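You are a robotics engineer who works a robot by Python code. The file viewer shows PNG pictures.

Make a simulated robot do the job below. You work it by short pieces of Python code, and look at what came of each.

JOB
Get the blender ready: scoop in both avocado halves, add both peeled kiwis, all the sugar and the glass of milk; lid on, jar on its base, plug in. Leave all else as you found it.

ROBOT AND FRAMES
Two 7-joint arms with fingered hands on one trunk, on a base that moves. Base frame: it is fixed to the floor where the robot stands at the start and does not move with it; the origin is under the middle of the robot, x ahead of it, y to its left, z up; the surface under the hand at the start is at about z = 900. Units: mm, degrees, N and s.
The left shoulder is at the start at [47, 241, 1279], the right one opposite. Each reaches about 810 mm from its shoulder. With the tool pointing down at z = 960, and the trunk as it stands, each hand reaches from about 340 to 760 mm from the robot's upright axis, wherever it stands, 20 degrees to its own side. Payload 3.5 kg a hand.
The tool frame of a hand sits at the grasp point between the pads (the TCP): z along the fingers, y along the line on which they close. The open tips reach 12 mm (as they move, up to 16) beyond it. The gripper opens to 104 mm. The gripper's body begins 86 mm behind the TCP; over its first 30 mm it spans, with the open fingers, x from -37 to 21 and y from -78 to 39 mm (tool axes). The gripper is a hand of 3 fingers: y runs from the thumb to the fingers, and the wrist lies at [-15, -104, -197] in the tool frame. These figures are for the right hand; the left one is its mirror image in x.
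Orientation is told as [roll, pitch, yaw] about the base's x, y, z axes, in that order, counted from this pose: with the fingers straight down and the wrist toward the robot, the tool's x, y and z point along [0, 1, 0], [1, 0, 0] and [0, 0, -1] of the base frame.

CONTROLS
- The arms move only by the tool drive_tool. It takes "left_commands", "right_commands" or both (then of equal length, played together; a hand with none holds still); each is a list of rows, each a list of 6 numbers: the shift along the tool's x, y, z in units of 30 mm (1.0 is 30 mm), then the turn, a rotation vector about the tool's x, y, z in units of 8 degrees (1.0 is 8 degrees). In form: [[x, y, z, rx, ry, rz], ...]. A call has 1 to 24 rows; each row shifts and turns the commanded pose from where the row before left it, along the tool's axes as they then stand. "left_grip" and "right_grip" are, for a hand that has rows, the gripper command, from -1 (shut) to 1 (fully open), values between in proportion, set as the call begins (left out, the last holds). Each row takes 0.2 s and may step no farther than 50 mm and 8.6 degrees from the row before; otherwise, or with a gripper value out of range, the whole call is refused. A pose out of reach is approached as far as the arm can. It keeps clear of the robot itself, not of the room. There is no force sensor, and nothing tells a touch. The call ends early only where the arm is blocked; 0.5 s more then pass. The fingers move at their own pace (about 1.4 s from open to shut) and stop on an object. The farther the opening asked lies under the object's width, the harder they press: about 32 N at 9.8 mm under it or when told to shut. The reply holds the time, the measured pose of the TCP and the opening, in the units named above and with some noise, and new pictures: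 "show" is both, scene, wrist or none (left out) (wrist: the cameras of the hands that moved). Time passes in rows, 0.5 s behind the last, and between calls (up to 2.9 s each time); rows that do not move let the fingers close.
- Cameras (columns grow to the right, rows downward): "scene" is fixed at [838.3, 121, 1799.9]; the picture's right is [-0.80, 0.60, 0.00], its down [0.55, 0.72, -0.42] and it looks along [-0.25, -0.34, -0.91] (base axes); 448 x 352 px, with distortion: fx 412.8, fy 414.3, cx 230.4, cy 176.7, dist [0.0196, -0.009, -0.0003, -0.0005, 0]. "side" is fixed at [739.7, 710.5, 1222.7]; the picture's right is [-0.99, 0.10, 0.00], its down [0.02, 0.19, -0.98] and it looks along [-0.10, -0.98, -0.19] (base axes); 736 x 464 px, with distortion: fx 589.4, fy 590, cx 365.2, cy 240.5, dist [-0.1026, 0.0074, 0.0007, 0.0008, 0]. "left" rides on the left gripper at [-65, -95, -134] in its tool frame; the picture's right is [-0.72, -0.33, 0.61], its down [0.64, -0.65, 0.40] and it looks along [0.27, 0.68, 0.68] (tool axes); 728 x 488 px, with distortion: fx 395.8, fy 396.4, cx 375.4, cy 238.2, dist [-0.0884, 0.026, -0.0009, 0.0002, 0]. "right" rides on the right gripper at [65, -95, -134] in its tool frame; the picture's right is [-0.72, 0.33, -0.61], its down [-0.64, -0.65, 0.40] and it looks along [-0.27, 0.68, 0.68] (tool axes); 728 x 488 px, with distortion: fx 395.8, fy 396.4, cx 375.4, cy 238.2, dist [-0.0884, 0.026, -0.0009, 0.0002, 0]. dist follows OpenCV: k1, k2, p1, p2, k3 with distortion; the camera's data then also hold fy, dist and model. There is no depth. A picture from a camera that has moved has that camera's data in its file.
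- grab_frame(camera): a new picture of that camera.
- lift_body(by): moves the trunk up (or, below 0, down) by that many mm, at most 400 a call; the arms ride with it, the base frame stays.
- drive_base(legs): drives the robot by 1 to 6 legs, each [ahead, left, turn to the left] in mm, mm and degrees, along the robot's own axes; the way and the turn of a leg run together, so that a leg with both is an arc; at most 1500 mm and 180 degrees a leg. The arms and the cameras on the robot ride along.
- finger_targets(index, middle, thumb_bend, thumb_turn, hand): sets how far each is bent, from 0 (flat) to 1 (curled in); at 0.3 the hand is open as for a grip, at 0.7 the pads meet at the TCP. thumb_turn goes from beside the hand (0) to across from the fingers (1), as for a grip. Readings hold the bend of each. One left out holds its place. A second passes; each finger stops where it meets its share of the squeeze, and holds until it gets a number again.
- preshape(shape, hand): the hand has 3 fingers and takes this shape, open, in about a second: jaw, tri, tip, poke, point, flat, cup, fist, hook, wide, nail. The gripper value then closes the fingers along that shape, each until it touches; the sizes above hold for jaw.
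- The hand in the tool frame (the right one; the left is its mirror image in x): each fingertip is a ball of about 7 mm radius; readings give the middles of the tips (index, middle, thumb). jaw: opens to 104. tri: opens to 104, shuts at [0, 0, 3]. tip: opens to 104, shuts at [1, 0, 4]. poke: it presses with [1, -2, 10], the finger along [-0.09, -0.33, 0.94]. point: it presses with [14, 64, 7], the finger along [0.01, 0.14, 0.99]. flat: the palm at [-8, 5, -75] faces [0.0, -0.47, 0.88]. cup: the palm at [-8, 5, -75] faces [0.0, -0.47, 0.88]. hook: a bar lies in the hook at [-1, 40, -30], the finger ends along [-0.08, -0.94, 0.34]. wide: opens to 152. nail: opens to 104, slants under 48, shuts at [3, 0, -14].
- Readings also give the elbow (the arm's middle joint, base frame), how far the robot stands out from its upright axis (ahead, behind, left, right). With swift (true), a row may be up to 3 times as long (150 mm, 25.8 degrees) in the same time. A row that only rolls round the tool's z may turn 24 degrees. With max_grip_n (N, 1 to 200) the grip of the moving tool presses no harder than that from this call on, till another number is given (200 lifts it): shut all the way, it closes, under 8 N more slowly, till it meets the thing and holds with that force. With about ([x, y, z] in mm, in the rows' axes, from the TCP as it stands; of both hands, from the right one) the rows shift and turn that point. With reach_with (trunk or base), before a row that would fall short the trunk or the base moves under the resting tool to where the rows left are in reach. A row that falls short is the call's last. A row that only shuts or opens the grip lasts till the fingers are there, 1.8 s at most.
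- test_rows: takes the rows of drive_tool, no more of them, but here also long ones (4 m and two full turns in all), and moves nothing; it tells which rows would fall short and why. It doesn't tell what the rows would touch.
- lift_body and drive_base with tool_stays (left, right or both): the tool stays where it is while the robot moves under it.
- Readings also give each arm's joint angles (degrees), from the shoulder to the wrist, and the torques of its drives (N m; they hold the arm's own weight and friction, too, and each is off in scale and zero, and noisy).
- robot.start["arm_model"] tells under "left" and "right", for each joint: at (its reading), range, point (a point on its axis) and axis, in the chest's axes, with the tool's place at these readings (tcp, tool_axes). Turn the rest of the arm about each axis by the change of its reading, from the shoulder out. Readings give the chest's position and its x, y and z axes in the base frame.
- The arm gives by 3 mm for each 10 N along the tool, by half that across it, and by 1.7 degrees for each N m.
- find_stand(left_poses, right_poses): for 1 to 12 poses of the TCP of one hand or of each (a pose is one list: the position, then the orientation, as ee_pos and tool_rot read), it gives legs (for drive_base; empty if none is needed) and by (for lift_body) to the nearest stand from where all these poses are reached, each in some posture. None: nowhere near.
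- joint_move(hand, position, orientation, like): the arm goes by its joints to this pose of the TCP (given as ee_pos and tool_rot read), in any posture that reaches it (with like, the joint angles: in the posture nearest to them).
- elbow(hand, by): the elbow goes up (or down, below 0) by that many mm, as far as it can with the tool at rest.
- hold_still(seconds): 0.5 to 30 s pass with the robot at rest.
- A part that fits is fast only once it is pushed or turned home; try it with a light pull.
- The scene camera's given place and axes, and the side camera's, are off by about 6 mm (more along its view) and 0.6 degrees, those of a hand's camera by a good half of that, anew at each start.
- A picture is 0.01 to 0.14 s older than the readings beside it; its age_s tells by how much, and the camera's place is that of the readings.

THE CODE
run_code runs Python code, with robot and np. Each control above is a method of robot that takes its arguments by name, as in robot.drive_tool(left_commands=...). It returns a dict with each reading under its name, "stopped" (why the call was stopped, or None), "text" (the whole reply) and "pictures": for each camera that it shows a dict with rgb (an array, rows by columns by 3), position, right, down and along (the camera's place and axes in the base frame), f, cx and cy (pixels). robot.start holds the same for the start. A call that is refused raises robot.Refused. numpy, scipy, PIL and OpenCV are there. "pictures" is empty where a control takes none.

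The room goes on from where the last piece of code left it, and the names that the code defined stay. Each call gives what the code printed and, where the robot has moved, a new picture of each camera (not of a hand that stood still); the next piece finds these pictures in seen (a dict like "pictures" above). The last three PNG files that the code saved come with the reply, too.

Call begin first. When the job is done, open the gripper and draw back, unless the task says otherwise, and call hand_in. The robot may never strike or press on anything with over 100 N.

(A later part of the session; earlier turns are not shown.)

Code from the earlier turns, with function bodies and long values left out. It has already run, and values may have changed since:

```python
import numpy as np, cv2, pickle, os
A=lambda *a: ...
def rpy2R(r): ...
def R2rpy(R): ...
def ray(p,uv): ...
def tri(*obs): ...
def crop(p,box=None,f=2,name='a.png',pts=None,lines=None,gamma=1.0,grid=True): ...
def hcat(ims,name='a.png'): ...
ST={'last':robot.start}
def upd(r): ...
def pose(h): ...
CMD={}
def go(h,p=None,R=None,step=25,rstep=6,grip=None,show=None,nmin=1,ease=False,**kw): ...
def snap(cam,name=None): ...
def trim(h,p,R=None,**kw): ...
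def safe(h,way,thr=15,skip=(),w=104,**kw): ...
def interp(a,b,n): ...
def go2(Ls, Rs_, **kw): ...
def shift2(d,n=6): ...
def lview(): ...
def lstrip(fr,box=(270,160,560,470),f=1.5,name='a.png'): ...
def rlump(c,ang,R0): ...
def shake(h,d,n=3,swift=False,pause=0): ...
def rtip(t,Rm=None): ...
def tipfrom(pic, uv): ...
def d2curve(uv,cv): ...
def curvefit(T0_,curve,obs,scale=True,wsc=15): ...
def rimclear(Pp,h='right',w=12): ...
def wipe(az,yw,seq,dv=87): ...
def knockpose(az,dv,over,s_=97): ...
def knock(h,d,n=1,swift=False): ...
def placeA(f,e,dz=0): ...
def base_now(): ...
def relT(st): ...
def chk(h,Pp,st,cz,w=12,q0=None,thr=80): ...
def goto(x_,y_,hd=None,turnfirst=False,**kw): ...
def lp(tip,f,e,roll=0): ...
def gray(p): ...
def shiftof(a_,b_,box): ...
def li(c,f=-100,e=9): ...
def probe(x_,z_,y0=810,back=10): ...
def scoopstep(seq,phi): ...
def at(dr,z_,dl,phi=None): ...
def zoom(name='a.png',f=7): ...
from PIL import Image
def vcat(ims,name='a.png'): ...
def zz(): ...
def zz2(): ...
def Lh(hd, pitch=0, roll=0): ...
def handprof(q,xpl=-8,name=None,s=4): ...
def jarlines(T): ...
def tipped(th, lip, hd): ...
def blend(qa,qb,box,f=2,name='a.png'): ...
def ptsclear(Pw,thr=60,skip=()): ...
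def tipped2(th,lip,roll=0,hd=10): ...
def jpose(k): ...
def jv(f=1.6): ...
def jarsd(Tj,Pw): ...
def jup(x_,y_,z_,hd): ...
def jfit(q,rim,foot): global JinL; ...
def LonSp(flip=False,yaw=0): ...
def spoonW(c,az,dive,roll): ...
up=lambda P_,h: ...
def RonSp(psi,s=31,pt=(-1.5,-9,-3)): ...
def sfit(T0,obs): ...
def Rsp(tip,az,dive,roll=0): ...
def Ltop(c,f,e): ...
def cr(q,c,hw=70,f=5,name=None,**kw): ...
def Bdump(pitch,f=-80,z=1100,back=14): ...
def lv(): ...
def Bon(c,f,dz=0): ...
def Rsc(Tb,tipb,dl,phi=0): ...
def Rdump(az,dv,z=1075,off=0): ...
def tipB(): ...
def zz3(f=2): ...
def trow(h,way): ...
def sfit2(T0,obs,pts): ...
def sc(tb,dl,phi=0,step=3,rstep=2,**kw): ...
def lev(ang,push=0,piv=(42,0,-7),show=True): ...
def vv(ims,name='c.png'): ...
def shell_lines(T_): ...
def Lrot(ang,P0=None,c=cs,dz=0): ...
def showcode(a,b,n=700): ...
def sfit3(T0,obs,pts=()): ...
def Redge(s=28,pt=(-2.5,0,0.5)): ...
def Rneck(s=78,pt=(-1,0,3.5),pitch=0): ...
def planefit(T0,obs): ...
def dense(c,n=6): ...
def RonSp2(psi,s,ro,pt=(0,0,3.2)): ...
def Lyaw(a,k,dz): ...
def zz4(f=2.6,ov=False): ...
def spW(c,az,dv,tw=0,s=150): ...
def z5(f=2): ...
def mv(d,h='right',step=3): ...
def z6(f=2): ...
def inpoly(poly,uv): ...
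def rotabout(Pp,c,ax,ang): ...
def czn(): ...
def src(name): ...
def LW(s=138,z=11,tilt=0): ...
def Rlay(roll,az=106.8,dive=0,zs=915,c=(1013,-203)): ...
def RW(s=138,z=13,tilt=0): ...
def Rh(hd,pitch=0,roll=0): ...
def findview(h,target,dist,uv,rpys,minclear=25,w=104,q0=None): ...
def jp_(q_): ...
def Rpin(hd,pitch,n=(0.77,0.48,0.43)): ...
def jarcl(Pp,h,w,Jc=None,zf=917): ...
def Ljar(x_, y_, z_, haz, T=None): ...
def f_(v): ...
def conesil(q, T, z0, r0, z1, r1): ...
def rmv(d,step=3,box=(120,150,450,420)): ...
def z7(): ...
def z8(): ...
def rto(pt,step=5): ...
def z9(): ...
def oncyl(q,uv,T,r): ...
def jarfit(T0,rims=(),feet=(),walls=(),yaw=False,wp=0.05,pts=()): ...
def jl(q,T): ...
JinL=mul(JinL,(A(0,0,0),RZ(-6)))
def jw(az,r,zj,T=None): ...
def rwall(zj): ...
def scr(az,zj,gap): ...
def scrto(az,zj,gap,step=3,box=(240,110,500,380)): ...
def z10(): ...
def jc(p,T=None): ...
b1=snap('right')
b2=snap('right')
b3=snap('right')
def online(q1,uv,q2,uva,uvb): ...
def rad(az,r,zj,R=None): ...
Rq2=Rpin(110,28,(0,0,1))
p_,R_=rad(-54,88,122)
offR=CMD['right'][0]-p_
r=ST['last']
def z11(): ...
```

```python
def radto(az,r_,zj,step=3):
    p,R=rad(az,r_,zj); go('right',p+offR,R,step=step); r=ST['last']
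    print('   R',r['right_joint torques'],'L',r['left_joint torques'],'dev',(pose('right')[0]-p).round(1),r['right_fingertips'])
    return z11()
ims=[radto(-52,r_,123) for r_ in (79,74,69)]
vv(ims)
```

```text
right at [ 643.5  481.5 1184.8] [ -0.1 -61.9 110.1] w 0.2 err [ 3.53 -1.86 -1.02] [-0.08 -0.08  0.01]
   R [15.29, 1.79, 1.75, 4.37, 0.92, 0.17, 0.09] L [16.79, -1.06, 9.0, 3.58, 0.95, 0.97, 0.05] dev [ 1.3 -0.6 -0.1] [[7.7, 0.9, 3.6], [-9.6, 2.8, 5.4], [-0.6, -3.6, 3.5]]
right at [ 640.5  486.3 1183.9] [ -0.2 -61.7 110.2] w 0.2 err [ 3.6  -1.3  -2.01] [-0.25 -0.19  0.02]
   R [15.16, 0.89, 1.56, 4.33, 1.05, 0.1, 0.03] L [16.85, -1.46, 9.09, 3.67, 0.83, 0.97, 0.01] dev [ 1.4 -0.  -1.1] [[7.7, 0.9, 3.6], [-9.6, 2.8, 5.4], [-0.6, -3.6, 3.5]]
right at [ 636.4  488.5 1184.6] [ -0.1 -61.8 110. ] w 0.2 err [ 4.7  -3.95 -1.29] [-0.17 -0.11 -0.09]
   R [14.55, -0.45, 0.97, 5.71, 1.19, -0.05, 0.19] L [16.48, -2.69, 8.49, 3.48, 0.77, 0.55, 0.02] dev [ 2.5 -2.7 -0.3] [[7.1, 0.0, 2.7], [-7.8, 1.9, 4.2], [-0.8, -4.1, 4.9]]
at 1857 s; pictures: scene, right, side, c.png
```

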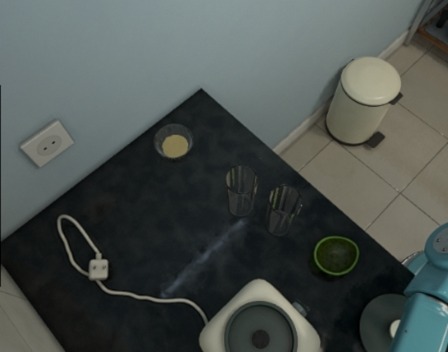

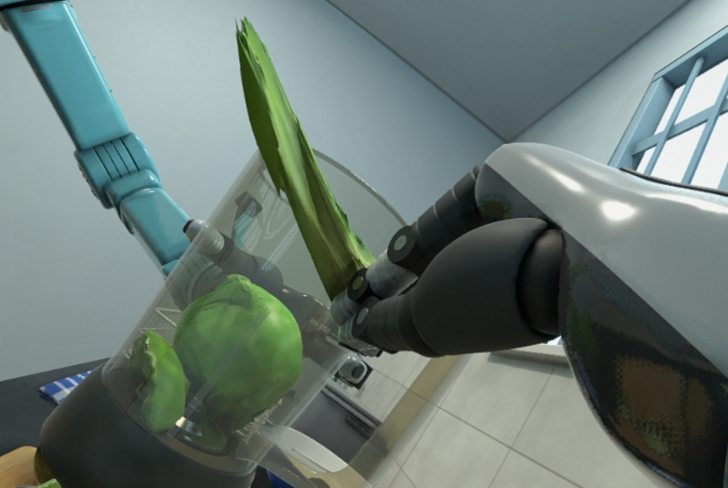

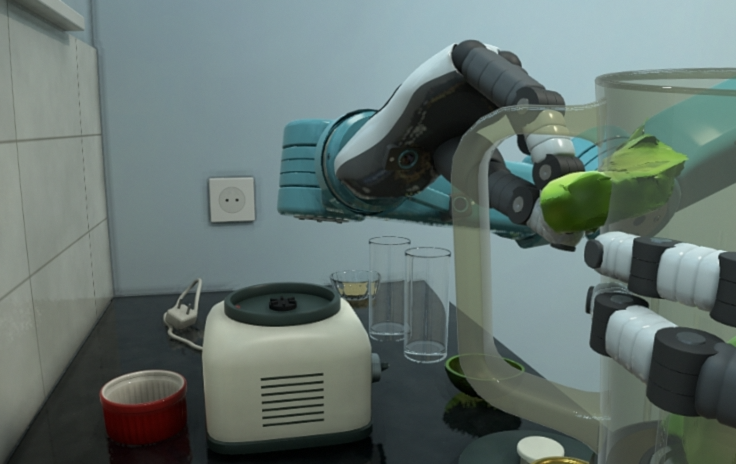

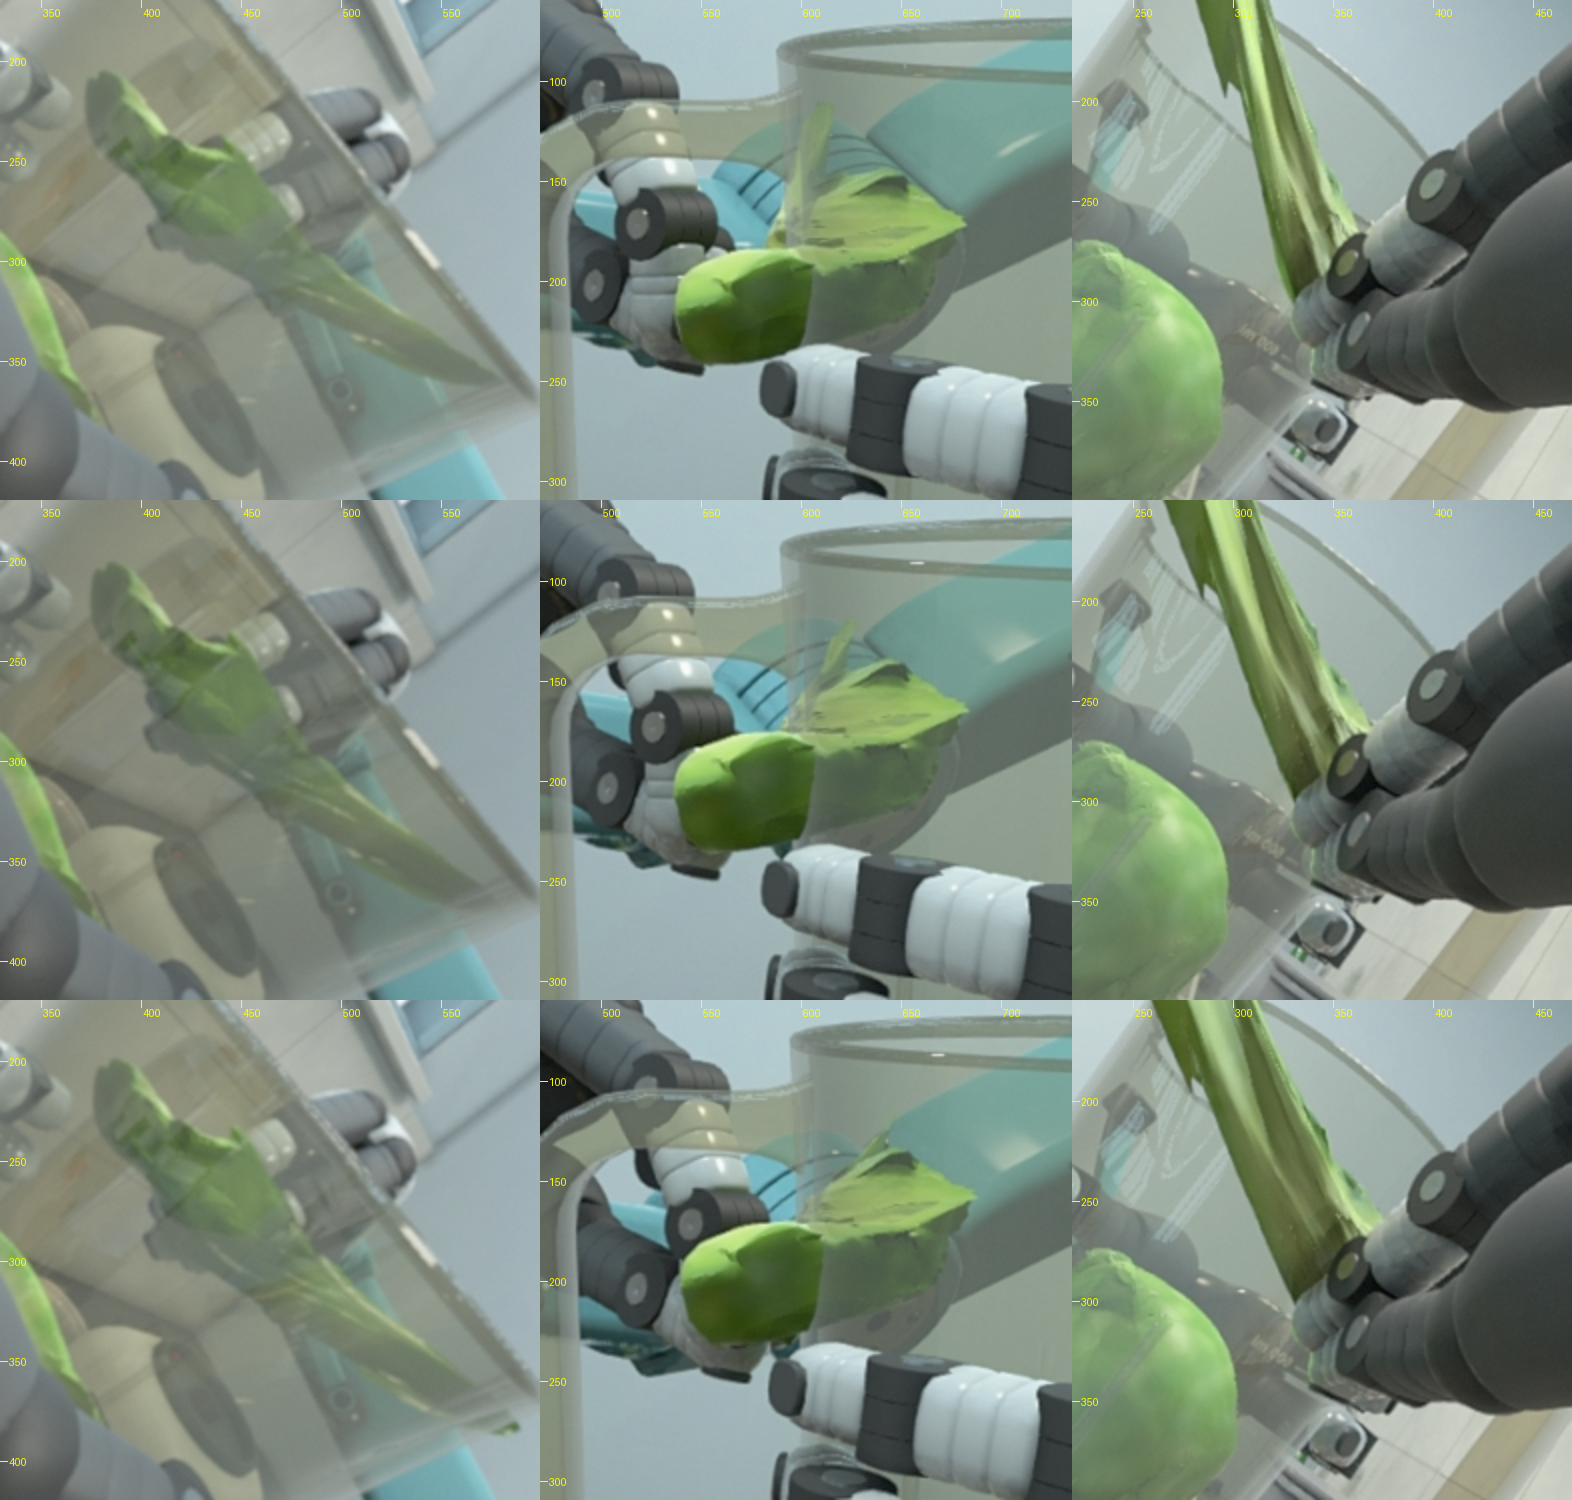

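```python
_=radto(-53,82,121,step=4)
_=radto(-54,78,102,step=5)
ims=[radto(-54,rwall(102)+8,102,step=3)]
ims+=[radto(-54,rwall(z_)+8,z_) for z_ in (110,118)]
vv(ims)
```

```text
right at [ 639.8  479.9 1180.8] [ -0.1 -61.9 110. ] w 0.2 err [ 1.62 -1.46 -2.97] [-0.08 -0.08 -0.09]
   R [15.09, 2.84, 1.64, 3.73, 0.87, 0.04, 0.06] L [17.7, -1.34, 9.47, 3.49, 0.96, 0.86, 0.08] dev [-0.6 -0.2 -2. ] [[7.6, 0.9, 4.8], [-8.0, 3.3, 4.9], [-0.8, -4.1, 4.9]]
right at [ 639.   479.9 1162.3] [ -0.1 -61.9 110. ] w 0.2 err [ 3.96 -1.24 -1.54] [-0.08 -0.08 -0.09]
   R [14.52, 2.51, 2.01, 4.0, 0.88, 0.09, 0.07] L [17.49, -1.03, 9.39, 3.8, 0.94, 1.01, 0.1] dev [ 1.7  0.  -0.6] [[8.4, 0.5, 2.4], [-9.3, 2.6, 3.7], [-0.6, -5.0, 2.2]]
right at [ 630.6  492.8 1161.6] [  0.2 -62.  109.7] w 0.2 err [ 4.62 -1.43 -2.4 ] [-0.03  0.09 -0.12]
   R [13.69, -0.22, 1.12, 5.5, 0.93, -0.29, 0.15] L [17.1, -2.13, 8.81, 3.02, 0.91, 0.61, 0.08] dev [ 2.4 -0.2 -1.4] [[8.6, -0.6, 2.9], [-8.3, 0.7, 3.8], [-0.9, -4.7, 4.1]]
right at [ 630.   494.  1170.7] [  0.3 -62.  109.5] w 0.2 err [ 4.24 -2.13 -3.5 ] [-0.05  0.13 -0.24]
   R [15.57, -0.08, 1.73, 5.75, 1.51, -0.16, 0.17] L [15.96, -3.2, 7.84, 3.18, 0.55, 0.32, 0.0] dev [ 2.  -0.9 -2.6] [[8.6, -0.6, 2.9], [-8.4, 0.2, 4.3], [-0.9, -4.7, 4.1]]
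right at [ 630.5  494.6 1181.5] [  0.3 -62.  109.5] w 0.2 err [ 4.25 -2.06 -2.07] [-0.05  0.13 -0.24]
   R [16.2, -1.16, 1.51, 5.42, 1.47, -0.16, 0.15] L [15.98, -3.35, 7.06, 3.34, 0.49, 0.33, -0.01] dev [ 2.  -0.8 -1.1] [[8.6, -0.6, 2.9], [-8.4, 0.2, 4.3], [-0.9, -4.7, 4.1]]
at 1867 s; pictures: scene, right, side, c.png
```

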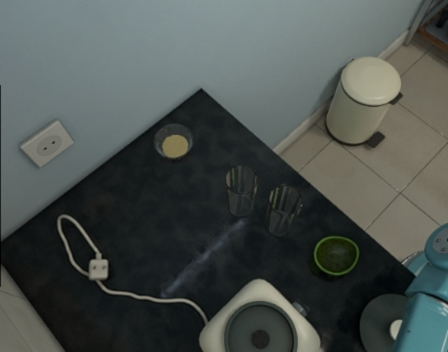

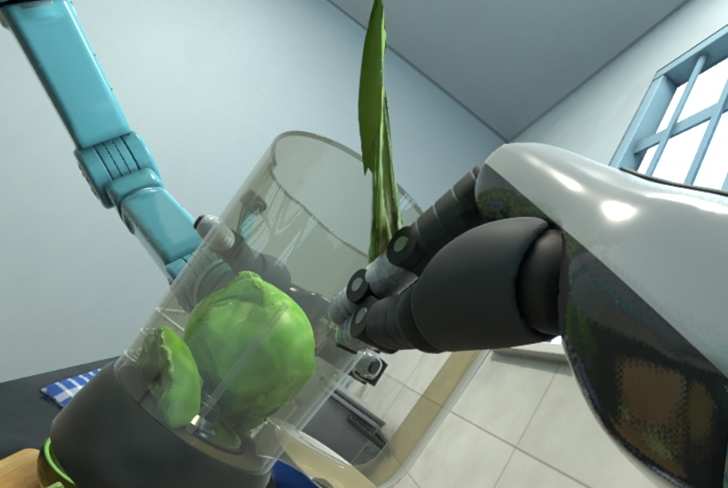

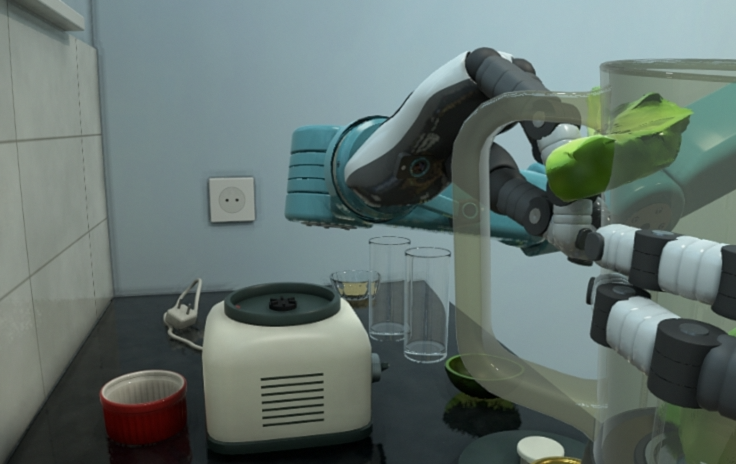

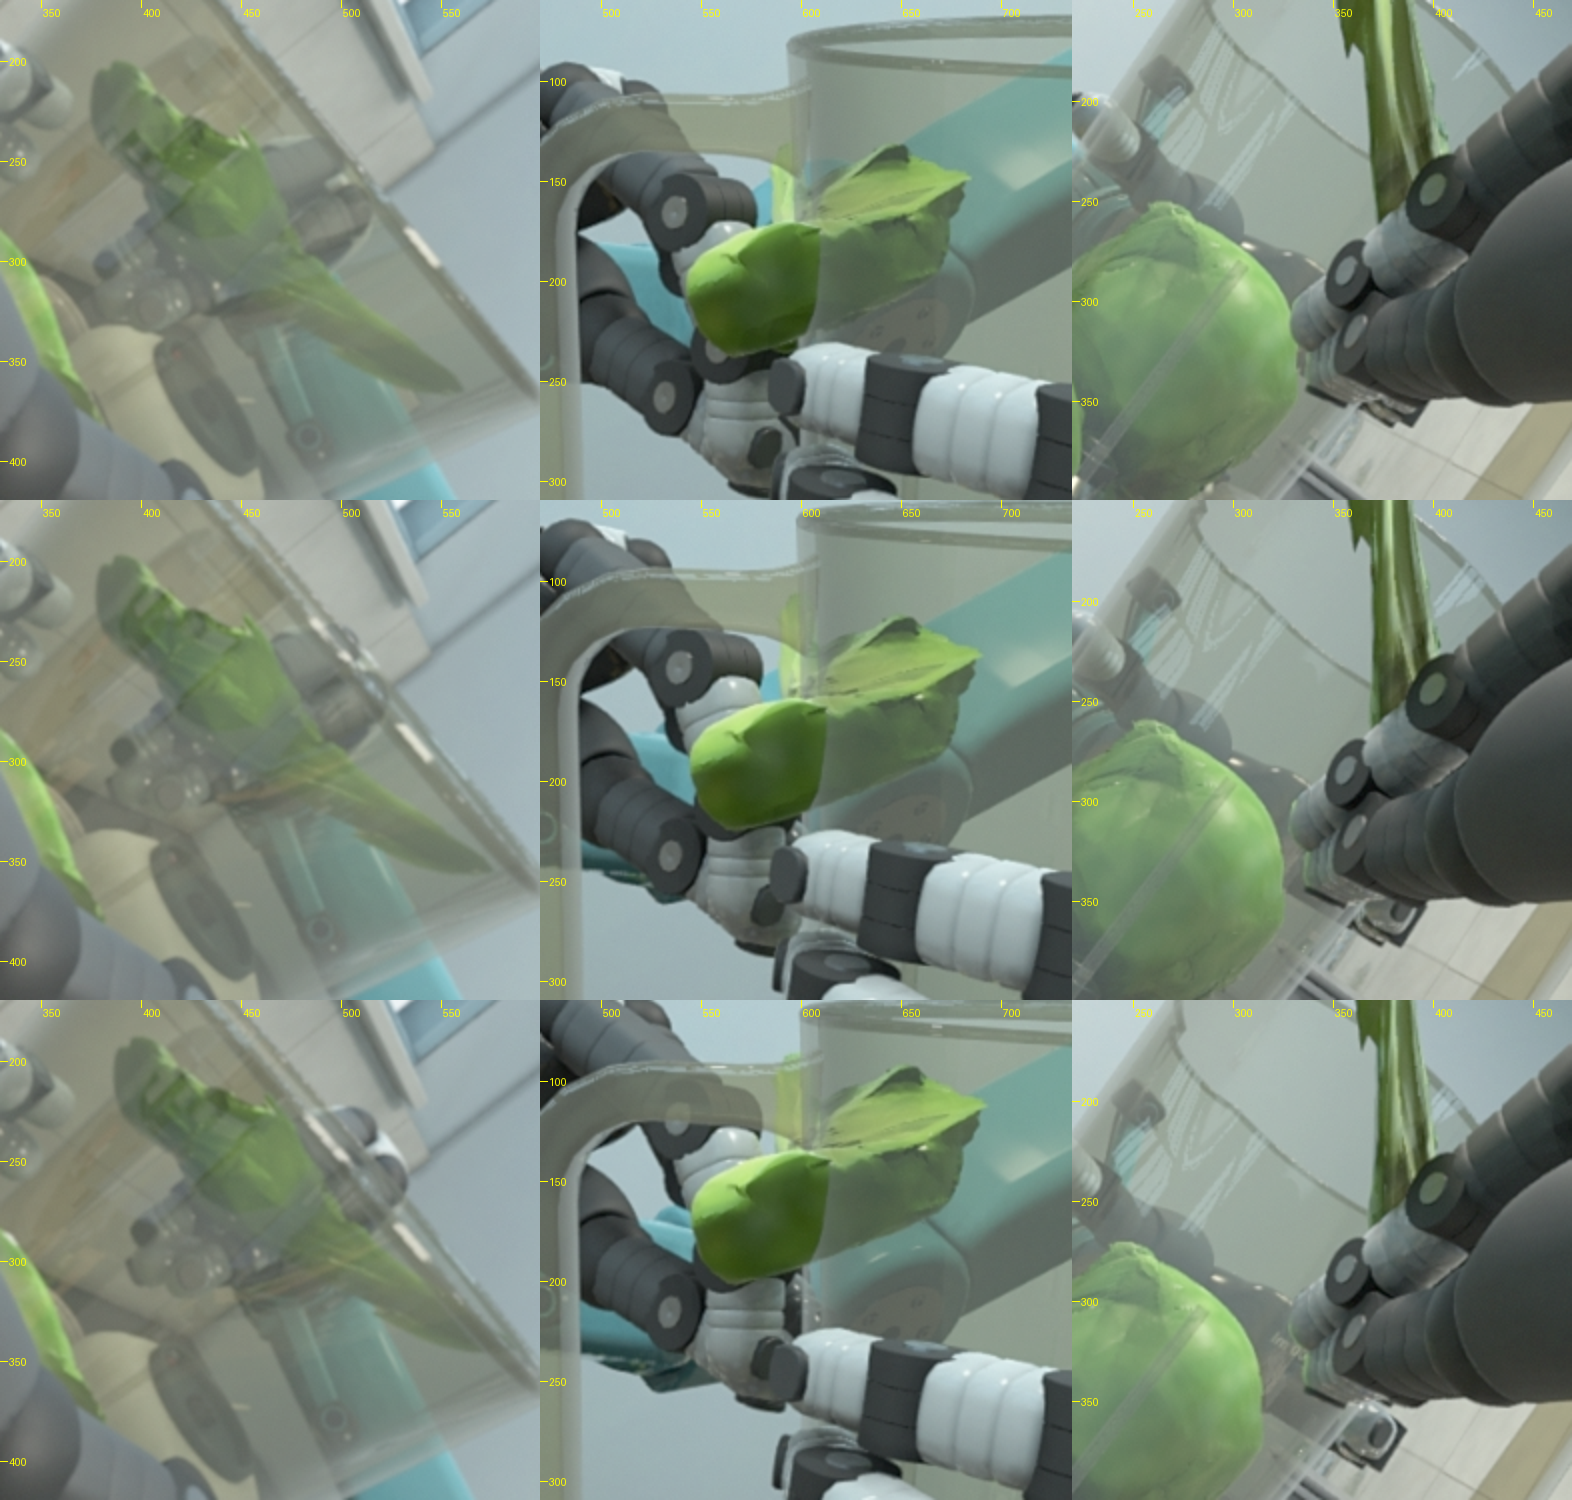

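```python
ims=[radto(-54,rwall(z_)+9,z_) for z_ in (125,132)]
vv(ims)
```

```text
right at [ 633.   494.1 1186.6] [  0.4 -61.8 109.5] w 0.2 err [ 5.76 -1.4  -4.19] [-0.25  0.11 -0.15]
   R [15.31, 0.01, 1.96, 6.35, 1.67, 0.18, 0.17] L [15.03, -2.92, 6.71, 3.25, 0.36, 0.41, -0.09] dev [ 3.5 -0.1 -3.2] [[8.6, -0.6, 2.9], [-8.4, 0.2, 4.3], [-0.9, -4.7, 4.1]]
right at [ 632.7  493.9 1194.8] [  0.3 -61.8 109.6] w 0.2 err [ 4.86 -1.18 -3.5 ] [-0.24  0.07 -0.14]
   R [16.31, 0.34, 2.02, 5.41, 1.72, 0.0, 0.11] L [15.53, -2.86, 6.76, 3.16, 0.32, 0.31, -0.07] dev [ 2.6  0.1 -2.6] [[8.6, -0.6, 2.9], [-7.4, -0.2, 2.8], [-0.9, -4.7, 4.1]]
at 1872 s; pictures: scene, right, side, c.png
```

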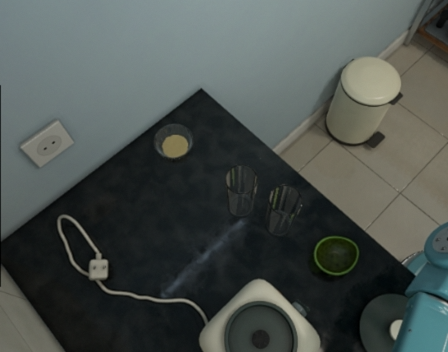

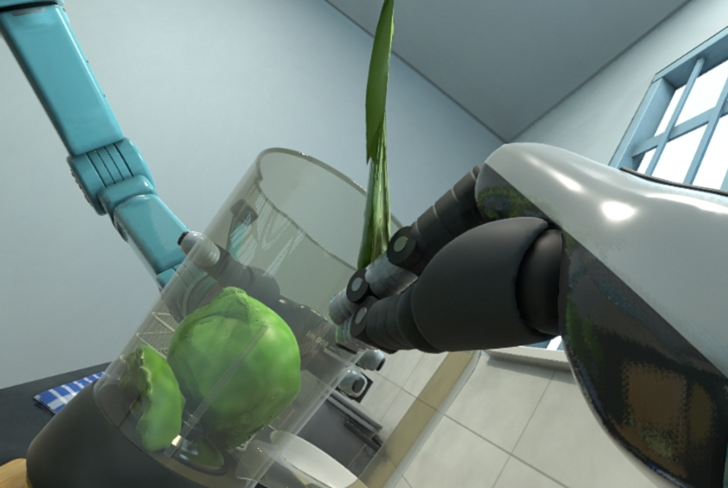

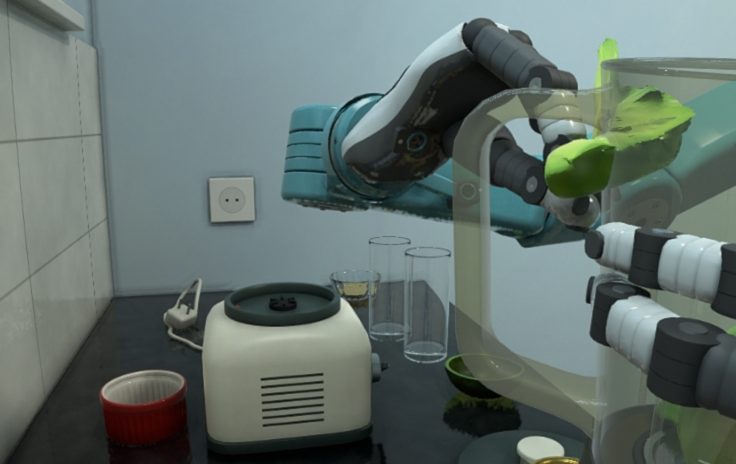

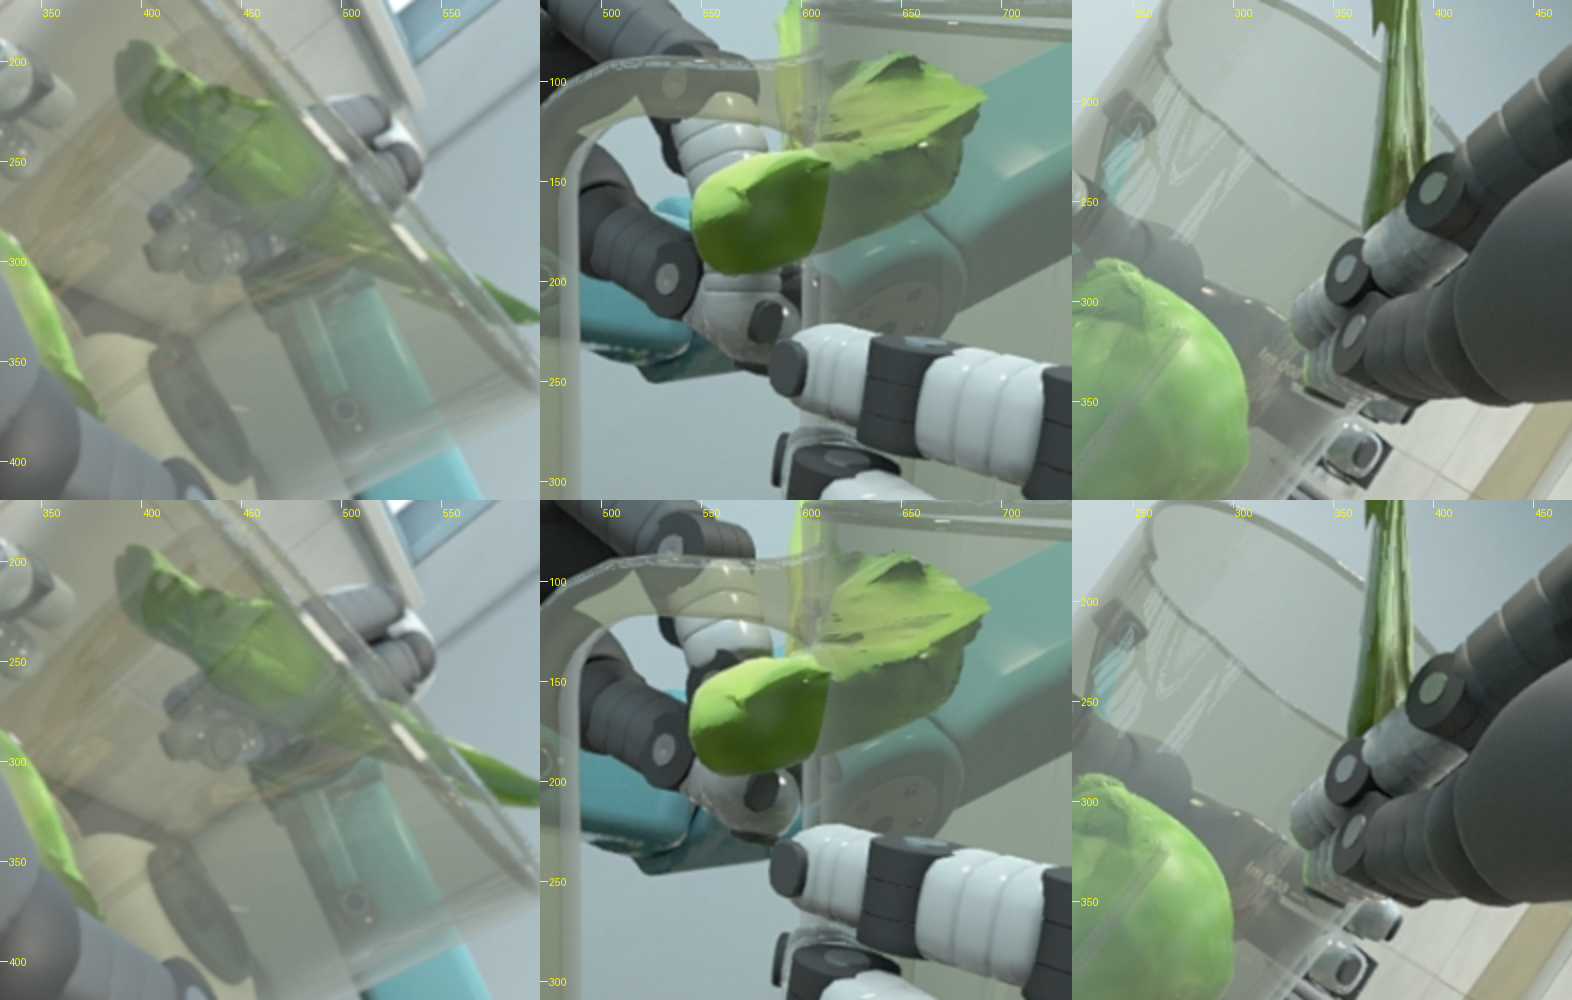

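```python
def z12():
    a=crop(snap('left'),(350,140,650,390),2,None,gamma=.7); b=crop(snap('side'),(490,10,736,260),2,None,gamma=.8); c_=crop(snap('right'),(220,130,470,380),2,None,gamma=.7)
    im=Image.new('RGB',(a.width+b.width+c_.width,a.height)); im.paste(a,(0,0)); im.paste(b,(a.width,0)); im.paste(c_,(a.width+b.width,0)); return im
z11=z12
ims=[radto(-55,rwall(z_)+9,z_) for z_ in (139,146)]
vv(ims)
```

```text
right at [ 629.4  490.3 1200.1] [  0.1 -61.8 109.8] w 0.2 err [ 2.89 -2.9  -5.45] [-0.2  -0.02 -0.11]
   R [15.2, 0.49, 2.29, 5.68, 1.66, 0.15, 0.23] L [16.09, -2.16, 7.11, 2.91, 0.44, 0.31, -0.01] dev [ 0.7 -1.6 -4.5] [[8.6, -0.6, 2.9], [-8.0, -0.1, 3.8], [-0.9, -4.7, 4.1]]
right at [ 631.8  490.3 1208.2] [  0.1 -61.7 109.9] w 0.2 err [ 3.98 -1.5  -3.05] [-0.3  -0.06 -0.01]
   R [16.43, -0.14, 1.99, 5.6, 1.71, 0.25, 0.16] L [15.16, -2.36, 6.97, 3.42, 0.35, 0.33, -0.1] dev [ 1.8 -0.2 -2.1] [[8.6, -0.6, 2.9], [-7.4, 1.0, 3.9], [-0.9, -4.7, 4.1]]
at 1877 s; pictures: scene, right, side, c.png
```

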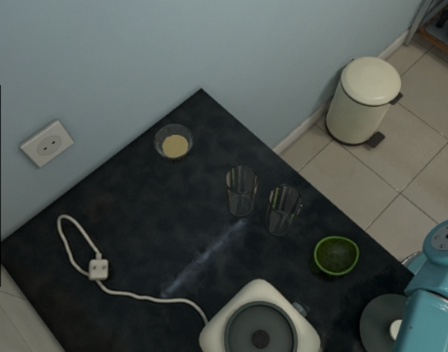

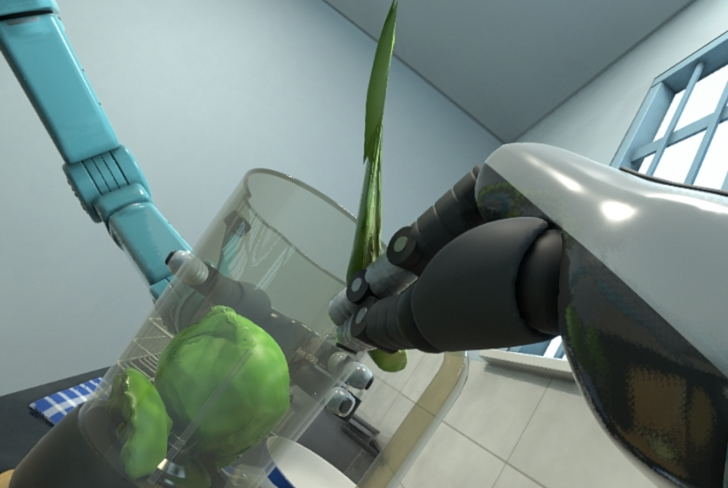

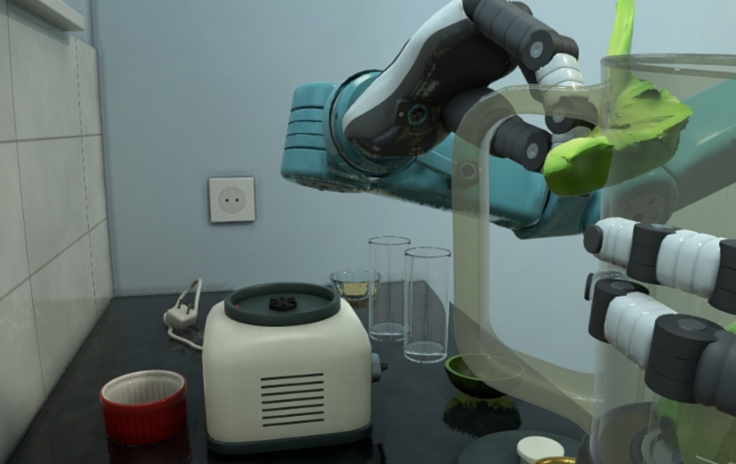

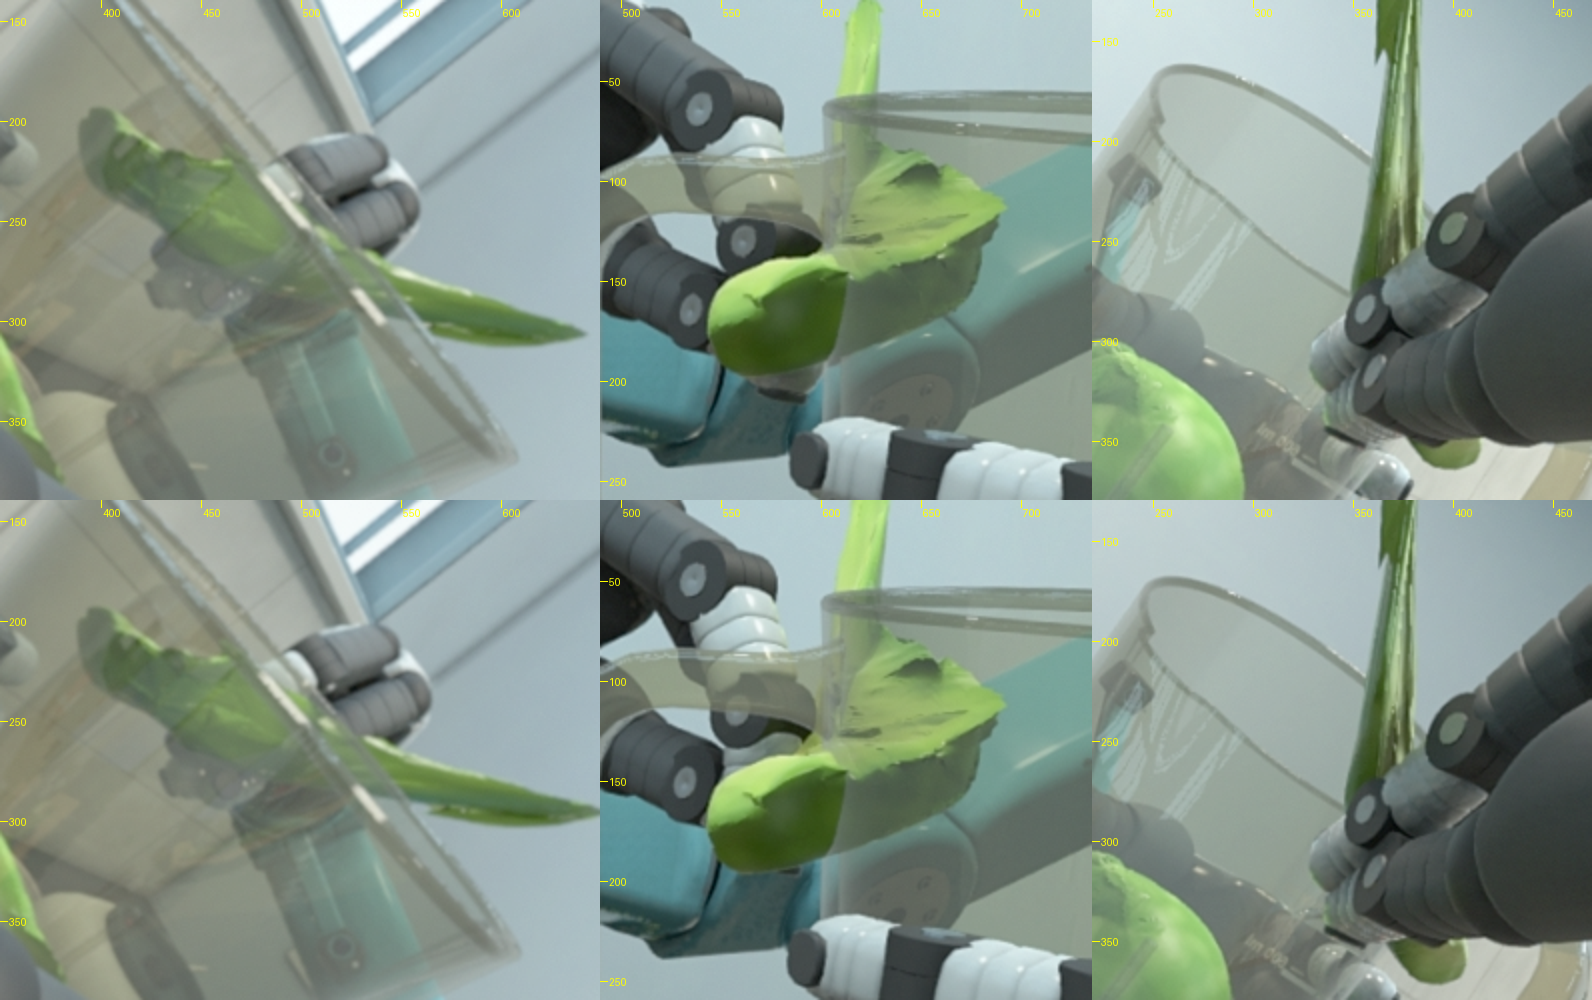

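```python
_=radto(-54,rwall(135)+14,136,step=4)
_=radto(-58,115,130,step=8)
safe('right',[(A(680,420,1200),Rpin(105,40,(0,0,1))),(A(700,430,1290),[0,-10,90]),(A(690,480,1335),[-15,15,95]),(A(651,496,1335),[-30,20,90])],thr=0,w=3,step=15)
b1=snap('right')
safe('right',[(A(680,555,1320),[-20,40,120])],thr=10,w=5,step=15)
b3=snap('right'); c_=snap('side'); a=snap('left')
L=[np.array([jw(az,rwall(z_),z_) for az in range(-90,30,3)]) for z_ in (150,174)]
hcat([crop(b1,(100,70,340,310),4,None,gamma=.7),crop(b3,(100,70,340,310),4,None,gamma=.7,lines=L,pts=[jw(az,rwall(150),150) for az in range(-90,30,10)])],'c.png')
```

```text
right at [ 634.1  486.8 1200.4] [ -0.1 -61.9 110.2] w 0.2 err [ 2.62 -2.28 -1.59] [-0.08 -0.08  0.11]
   R [14.91, 1.25, 2.2, 4.52, 1.35, 0.28, 0.07] L [16.18, -1.93, 7.65, 3.1, 0.58, 0.86, -0.04] dev [ 0.4 -1.  -0.6] [[8.6, -0.6, 2.9], [-7.4, 1.0, 3.9], [-0.9, -4.7, 4.1]]
right at [ 655.7  448.4 1192.8] [ -0.2 -61.9 110.1] w 0.2 err [ 4.48 -0.47 -1.81] [-0.06 -0.12 -0.08]
   R [15.22, 2.29, 1.62, 4.13, 0.86, 0.11, 0.12] L [17.42, -0.91, 9.01, 3.48, 0.98, 0.99, 0.09] dev [ 2.3  0.8 -0.9] [[8.1, 1.2, 3.6], [-8.9, 3.4, 4.7], [-0.7, -5.6, 3.1]]
right at [ 654.6  494.4 1331.5] [-30.   20.1  90. ] w 0.2 err [ 3.6 -1.6 -3.5] [-0.1 -0.   0. ]
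right at [ 681.8  552.5 1316.5] [-20.   39.9 119.8] w 0.2 err [ 1.8 -2.5 -3.5] [ 0.09  0.05 -0.2 ]
at 1890 s; pictures: scene, right, side, c.png
```

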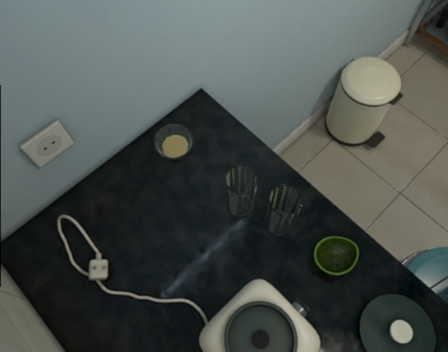

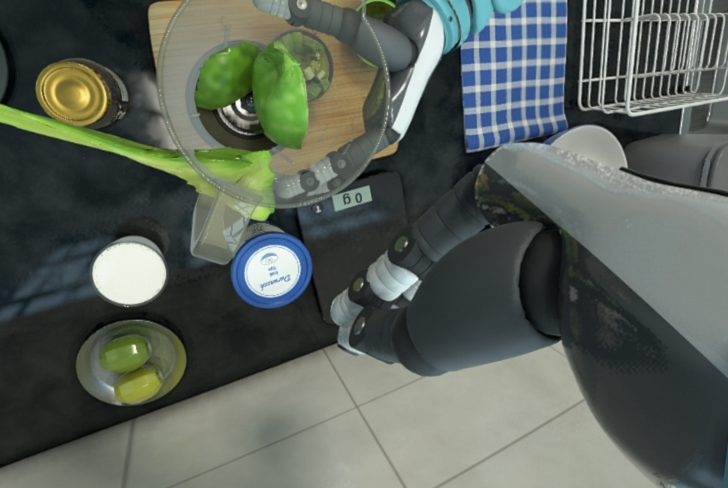

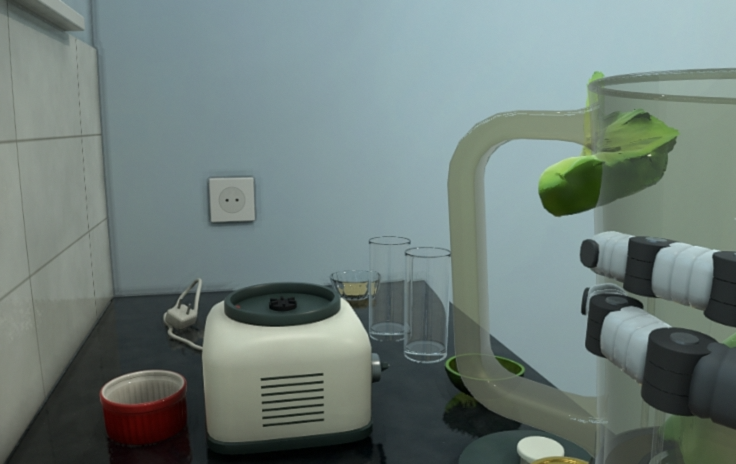

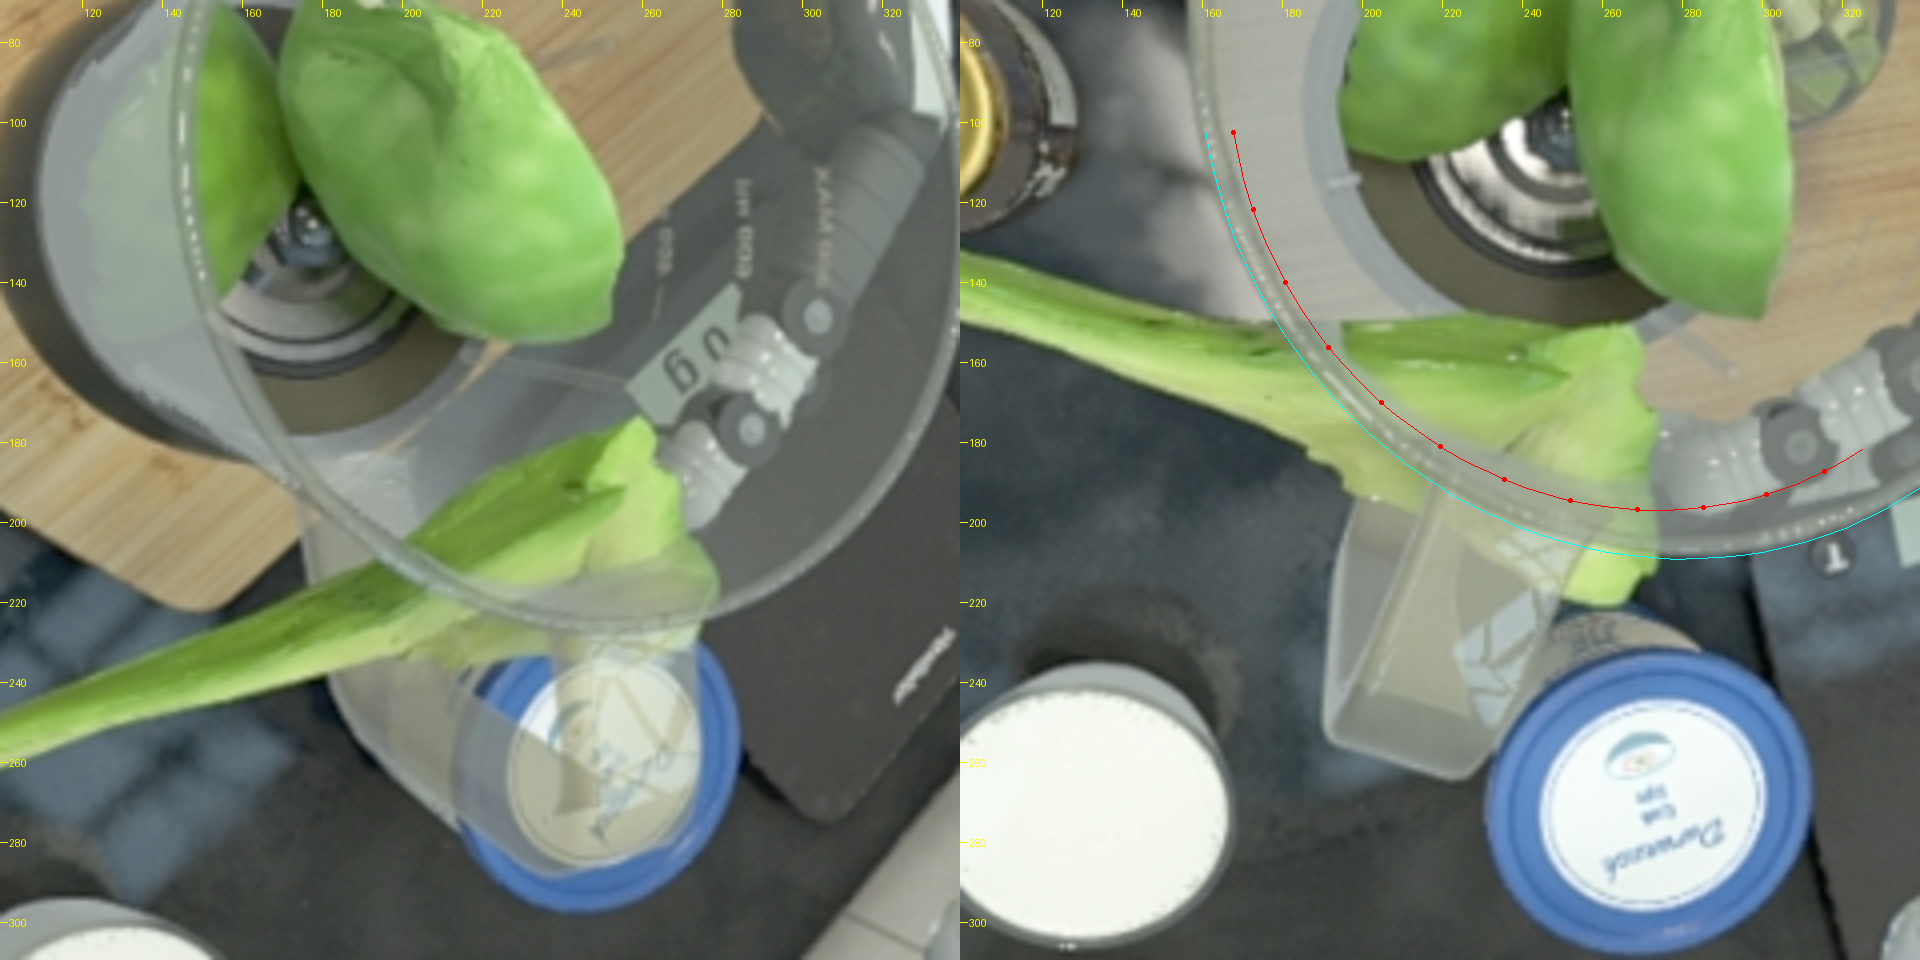

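```python
src('ft'); src('tips')
for nm,u1,u2 in [('inner corner',(259,174),(264,151)),('dimple',(243,191),(238,158)),('face pt',(268,190),(272,174))]:
    p_,res=tri((b1,u1),(b3,u2)); print(nm,p_.round(),np.round(res,1),jc(p_))
p_,res=tri((b3,(264,151)),(c_,(678,132))); print('corner w side',p_.round(),res,jc(p_))
safe('right',[(A(640,515,1310),[0,0,90])],thr=10,w=5,step=15)
r=robot.finger_targets(index=0.3,middle=0.3,thumb_bend=0.1,thumb_turn=0.0,hand='right'); upd(r)
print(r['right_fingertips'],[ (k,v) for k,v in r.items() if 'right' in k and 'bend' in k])
_=snap('side'); crop(_,(400,0,736,300),2,'c.png',gamma=.8)
```

```text
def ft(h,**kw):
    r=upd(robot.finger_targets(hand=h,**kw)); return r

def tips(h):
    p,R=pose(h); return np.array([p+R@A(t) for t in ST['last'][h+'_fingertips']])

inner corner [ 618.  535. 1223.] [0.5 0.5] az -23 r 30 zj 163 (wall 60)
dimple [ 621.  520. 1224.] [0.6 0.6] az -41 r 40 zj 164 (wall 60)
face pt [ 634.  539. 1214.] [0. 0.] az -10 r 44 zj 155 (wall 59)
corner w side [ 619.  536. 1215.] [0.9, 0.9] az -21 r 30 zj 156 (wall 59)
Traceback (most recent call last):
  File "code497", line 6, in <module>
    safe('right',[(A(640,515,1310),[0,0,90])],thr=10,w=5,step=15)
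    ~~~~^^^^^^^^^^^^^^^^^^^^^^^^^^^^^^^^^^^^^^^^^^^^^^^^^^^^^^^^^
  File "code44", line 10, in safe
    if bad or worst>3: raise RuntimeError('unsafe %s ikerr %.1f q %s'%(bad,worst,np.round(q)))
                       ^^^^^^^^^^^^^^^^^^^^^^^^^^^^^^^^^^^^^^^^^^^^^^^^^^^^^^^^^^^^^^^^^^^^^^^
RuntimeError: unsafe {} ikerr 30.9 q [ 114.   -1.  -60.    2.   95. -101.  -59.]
at 1890 s; pictures: none, as the robot has not moved
```

```python
for dz in (0,-60):
  for rpy in ([0,0,90],[0,-15,90],[0,-15,55],[0,0,55]):
    for z_ in (1215,1270):
      R_=rpy2R(rpy); p_=A(632,545,z_+dz)-R_@A(-2,52,4)
      print(dz,rpy,z_,p_.round(),chk('right',(p_,R_),base_now(),czn(),w=104,thr=-100)[:2])
print(chk('left',(pose('left')[0]+A(0,-10,-60),pose('left')[1]),base_now(),czn(),w=100,thr=40))
```

```text
0 [0, 0, 90] 1215 [ 630.  493. 1219.] ([105, 2, -79, 4, 114, -100, -63], 62.2)
0 [0, 0, 90] 1270 [ 630.  493. 1274.] ([111, 2, -75, 4, 110, -103, -60], 52.5)
0 [0, -15, 90] 1215 [ 630.  494. 1205.] ([100, 8, -77, 4, 127, -98, -72], 76.3)
0 [0, -15, 90] 1270 [ 630.  494. 1260.] ([107, 7, -75, 4, 124, -100, -67], 69.7)
0 [0, -15, 55] 1215 [ 601.  504. 1205.] ([106, 0, -113, 4, 143, -88, -36], 145.9)
0 [0, -15, 55] 1270 [ 601.  504. 1260.] ([113, -1, -110, 4, 138, -91, -32], 136.2)
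0 [0, 0, 55] 1215 [ 601.  504. 1219.] ([109, -4, -105, 4, 124, -94, -27], 111.6)
0 [0, 0, 55] 1270 [ 601.  504. 1274.] ([115, -4, -100, 4, 120, -98, -25], 100.1)
-60 [0, 0, 90] 1215 [ 630.  493. 1159.] ([99, 2, -81, 4, 116, -96, -67], 68.3)
-60 [0, 0, 90] 1270 [ 630.  493. 1214.] ([105, 2, -79, 4, 114, -100, -64], 62.9)
-60 [0, -15, 90] 1215 [ 630.  494. 1145.] ([93, 8, -77, 4, 128, -94, -77], 78.8)
-60 [0, -15, 90] 1270 [ 630.  494. 1200.] ([100, 8, -77, 4, 127, -97, -72], 76.7)
-60 [0, -15, 55] 1215 [ 601.  504. 1145.] ([98, 1, -113, 4, 146, -83, -41], 151.4)
-60 [0, -15, 55] 1270 [ 601.  504. 1200.] ([106, 0, -113, 4, 143, -87, -36], 146.6)
-60 [0, 0, 55] 1215 [ 601.  504. 1159.] ([102, -4, -107, 4, 127, -89, -29], 119.4)
-60 [0, 0, 55] 1270 [ 601.  504. 1214.] ([108, -4, -105, 4, 124, -94, -27], 112.4)
([60, 21, -78, 70, 2, 28, 149], 0.1, {'jar': (-24, 'hand8'), 'jarh': (25, 'hand8')})
at 1890 s; pictures: none, as the robot has not moved
```

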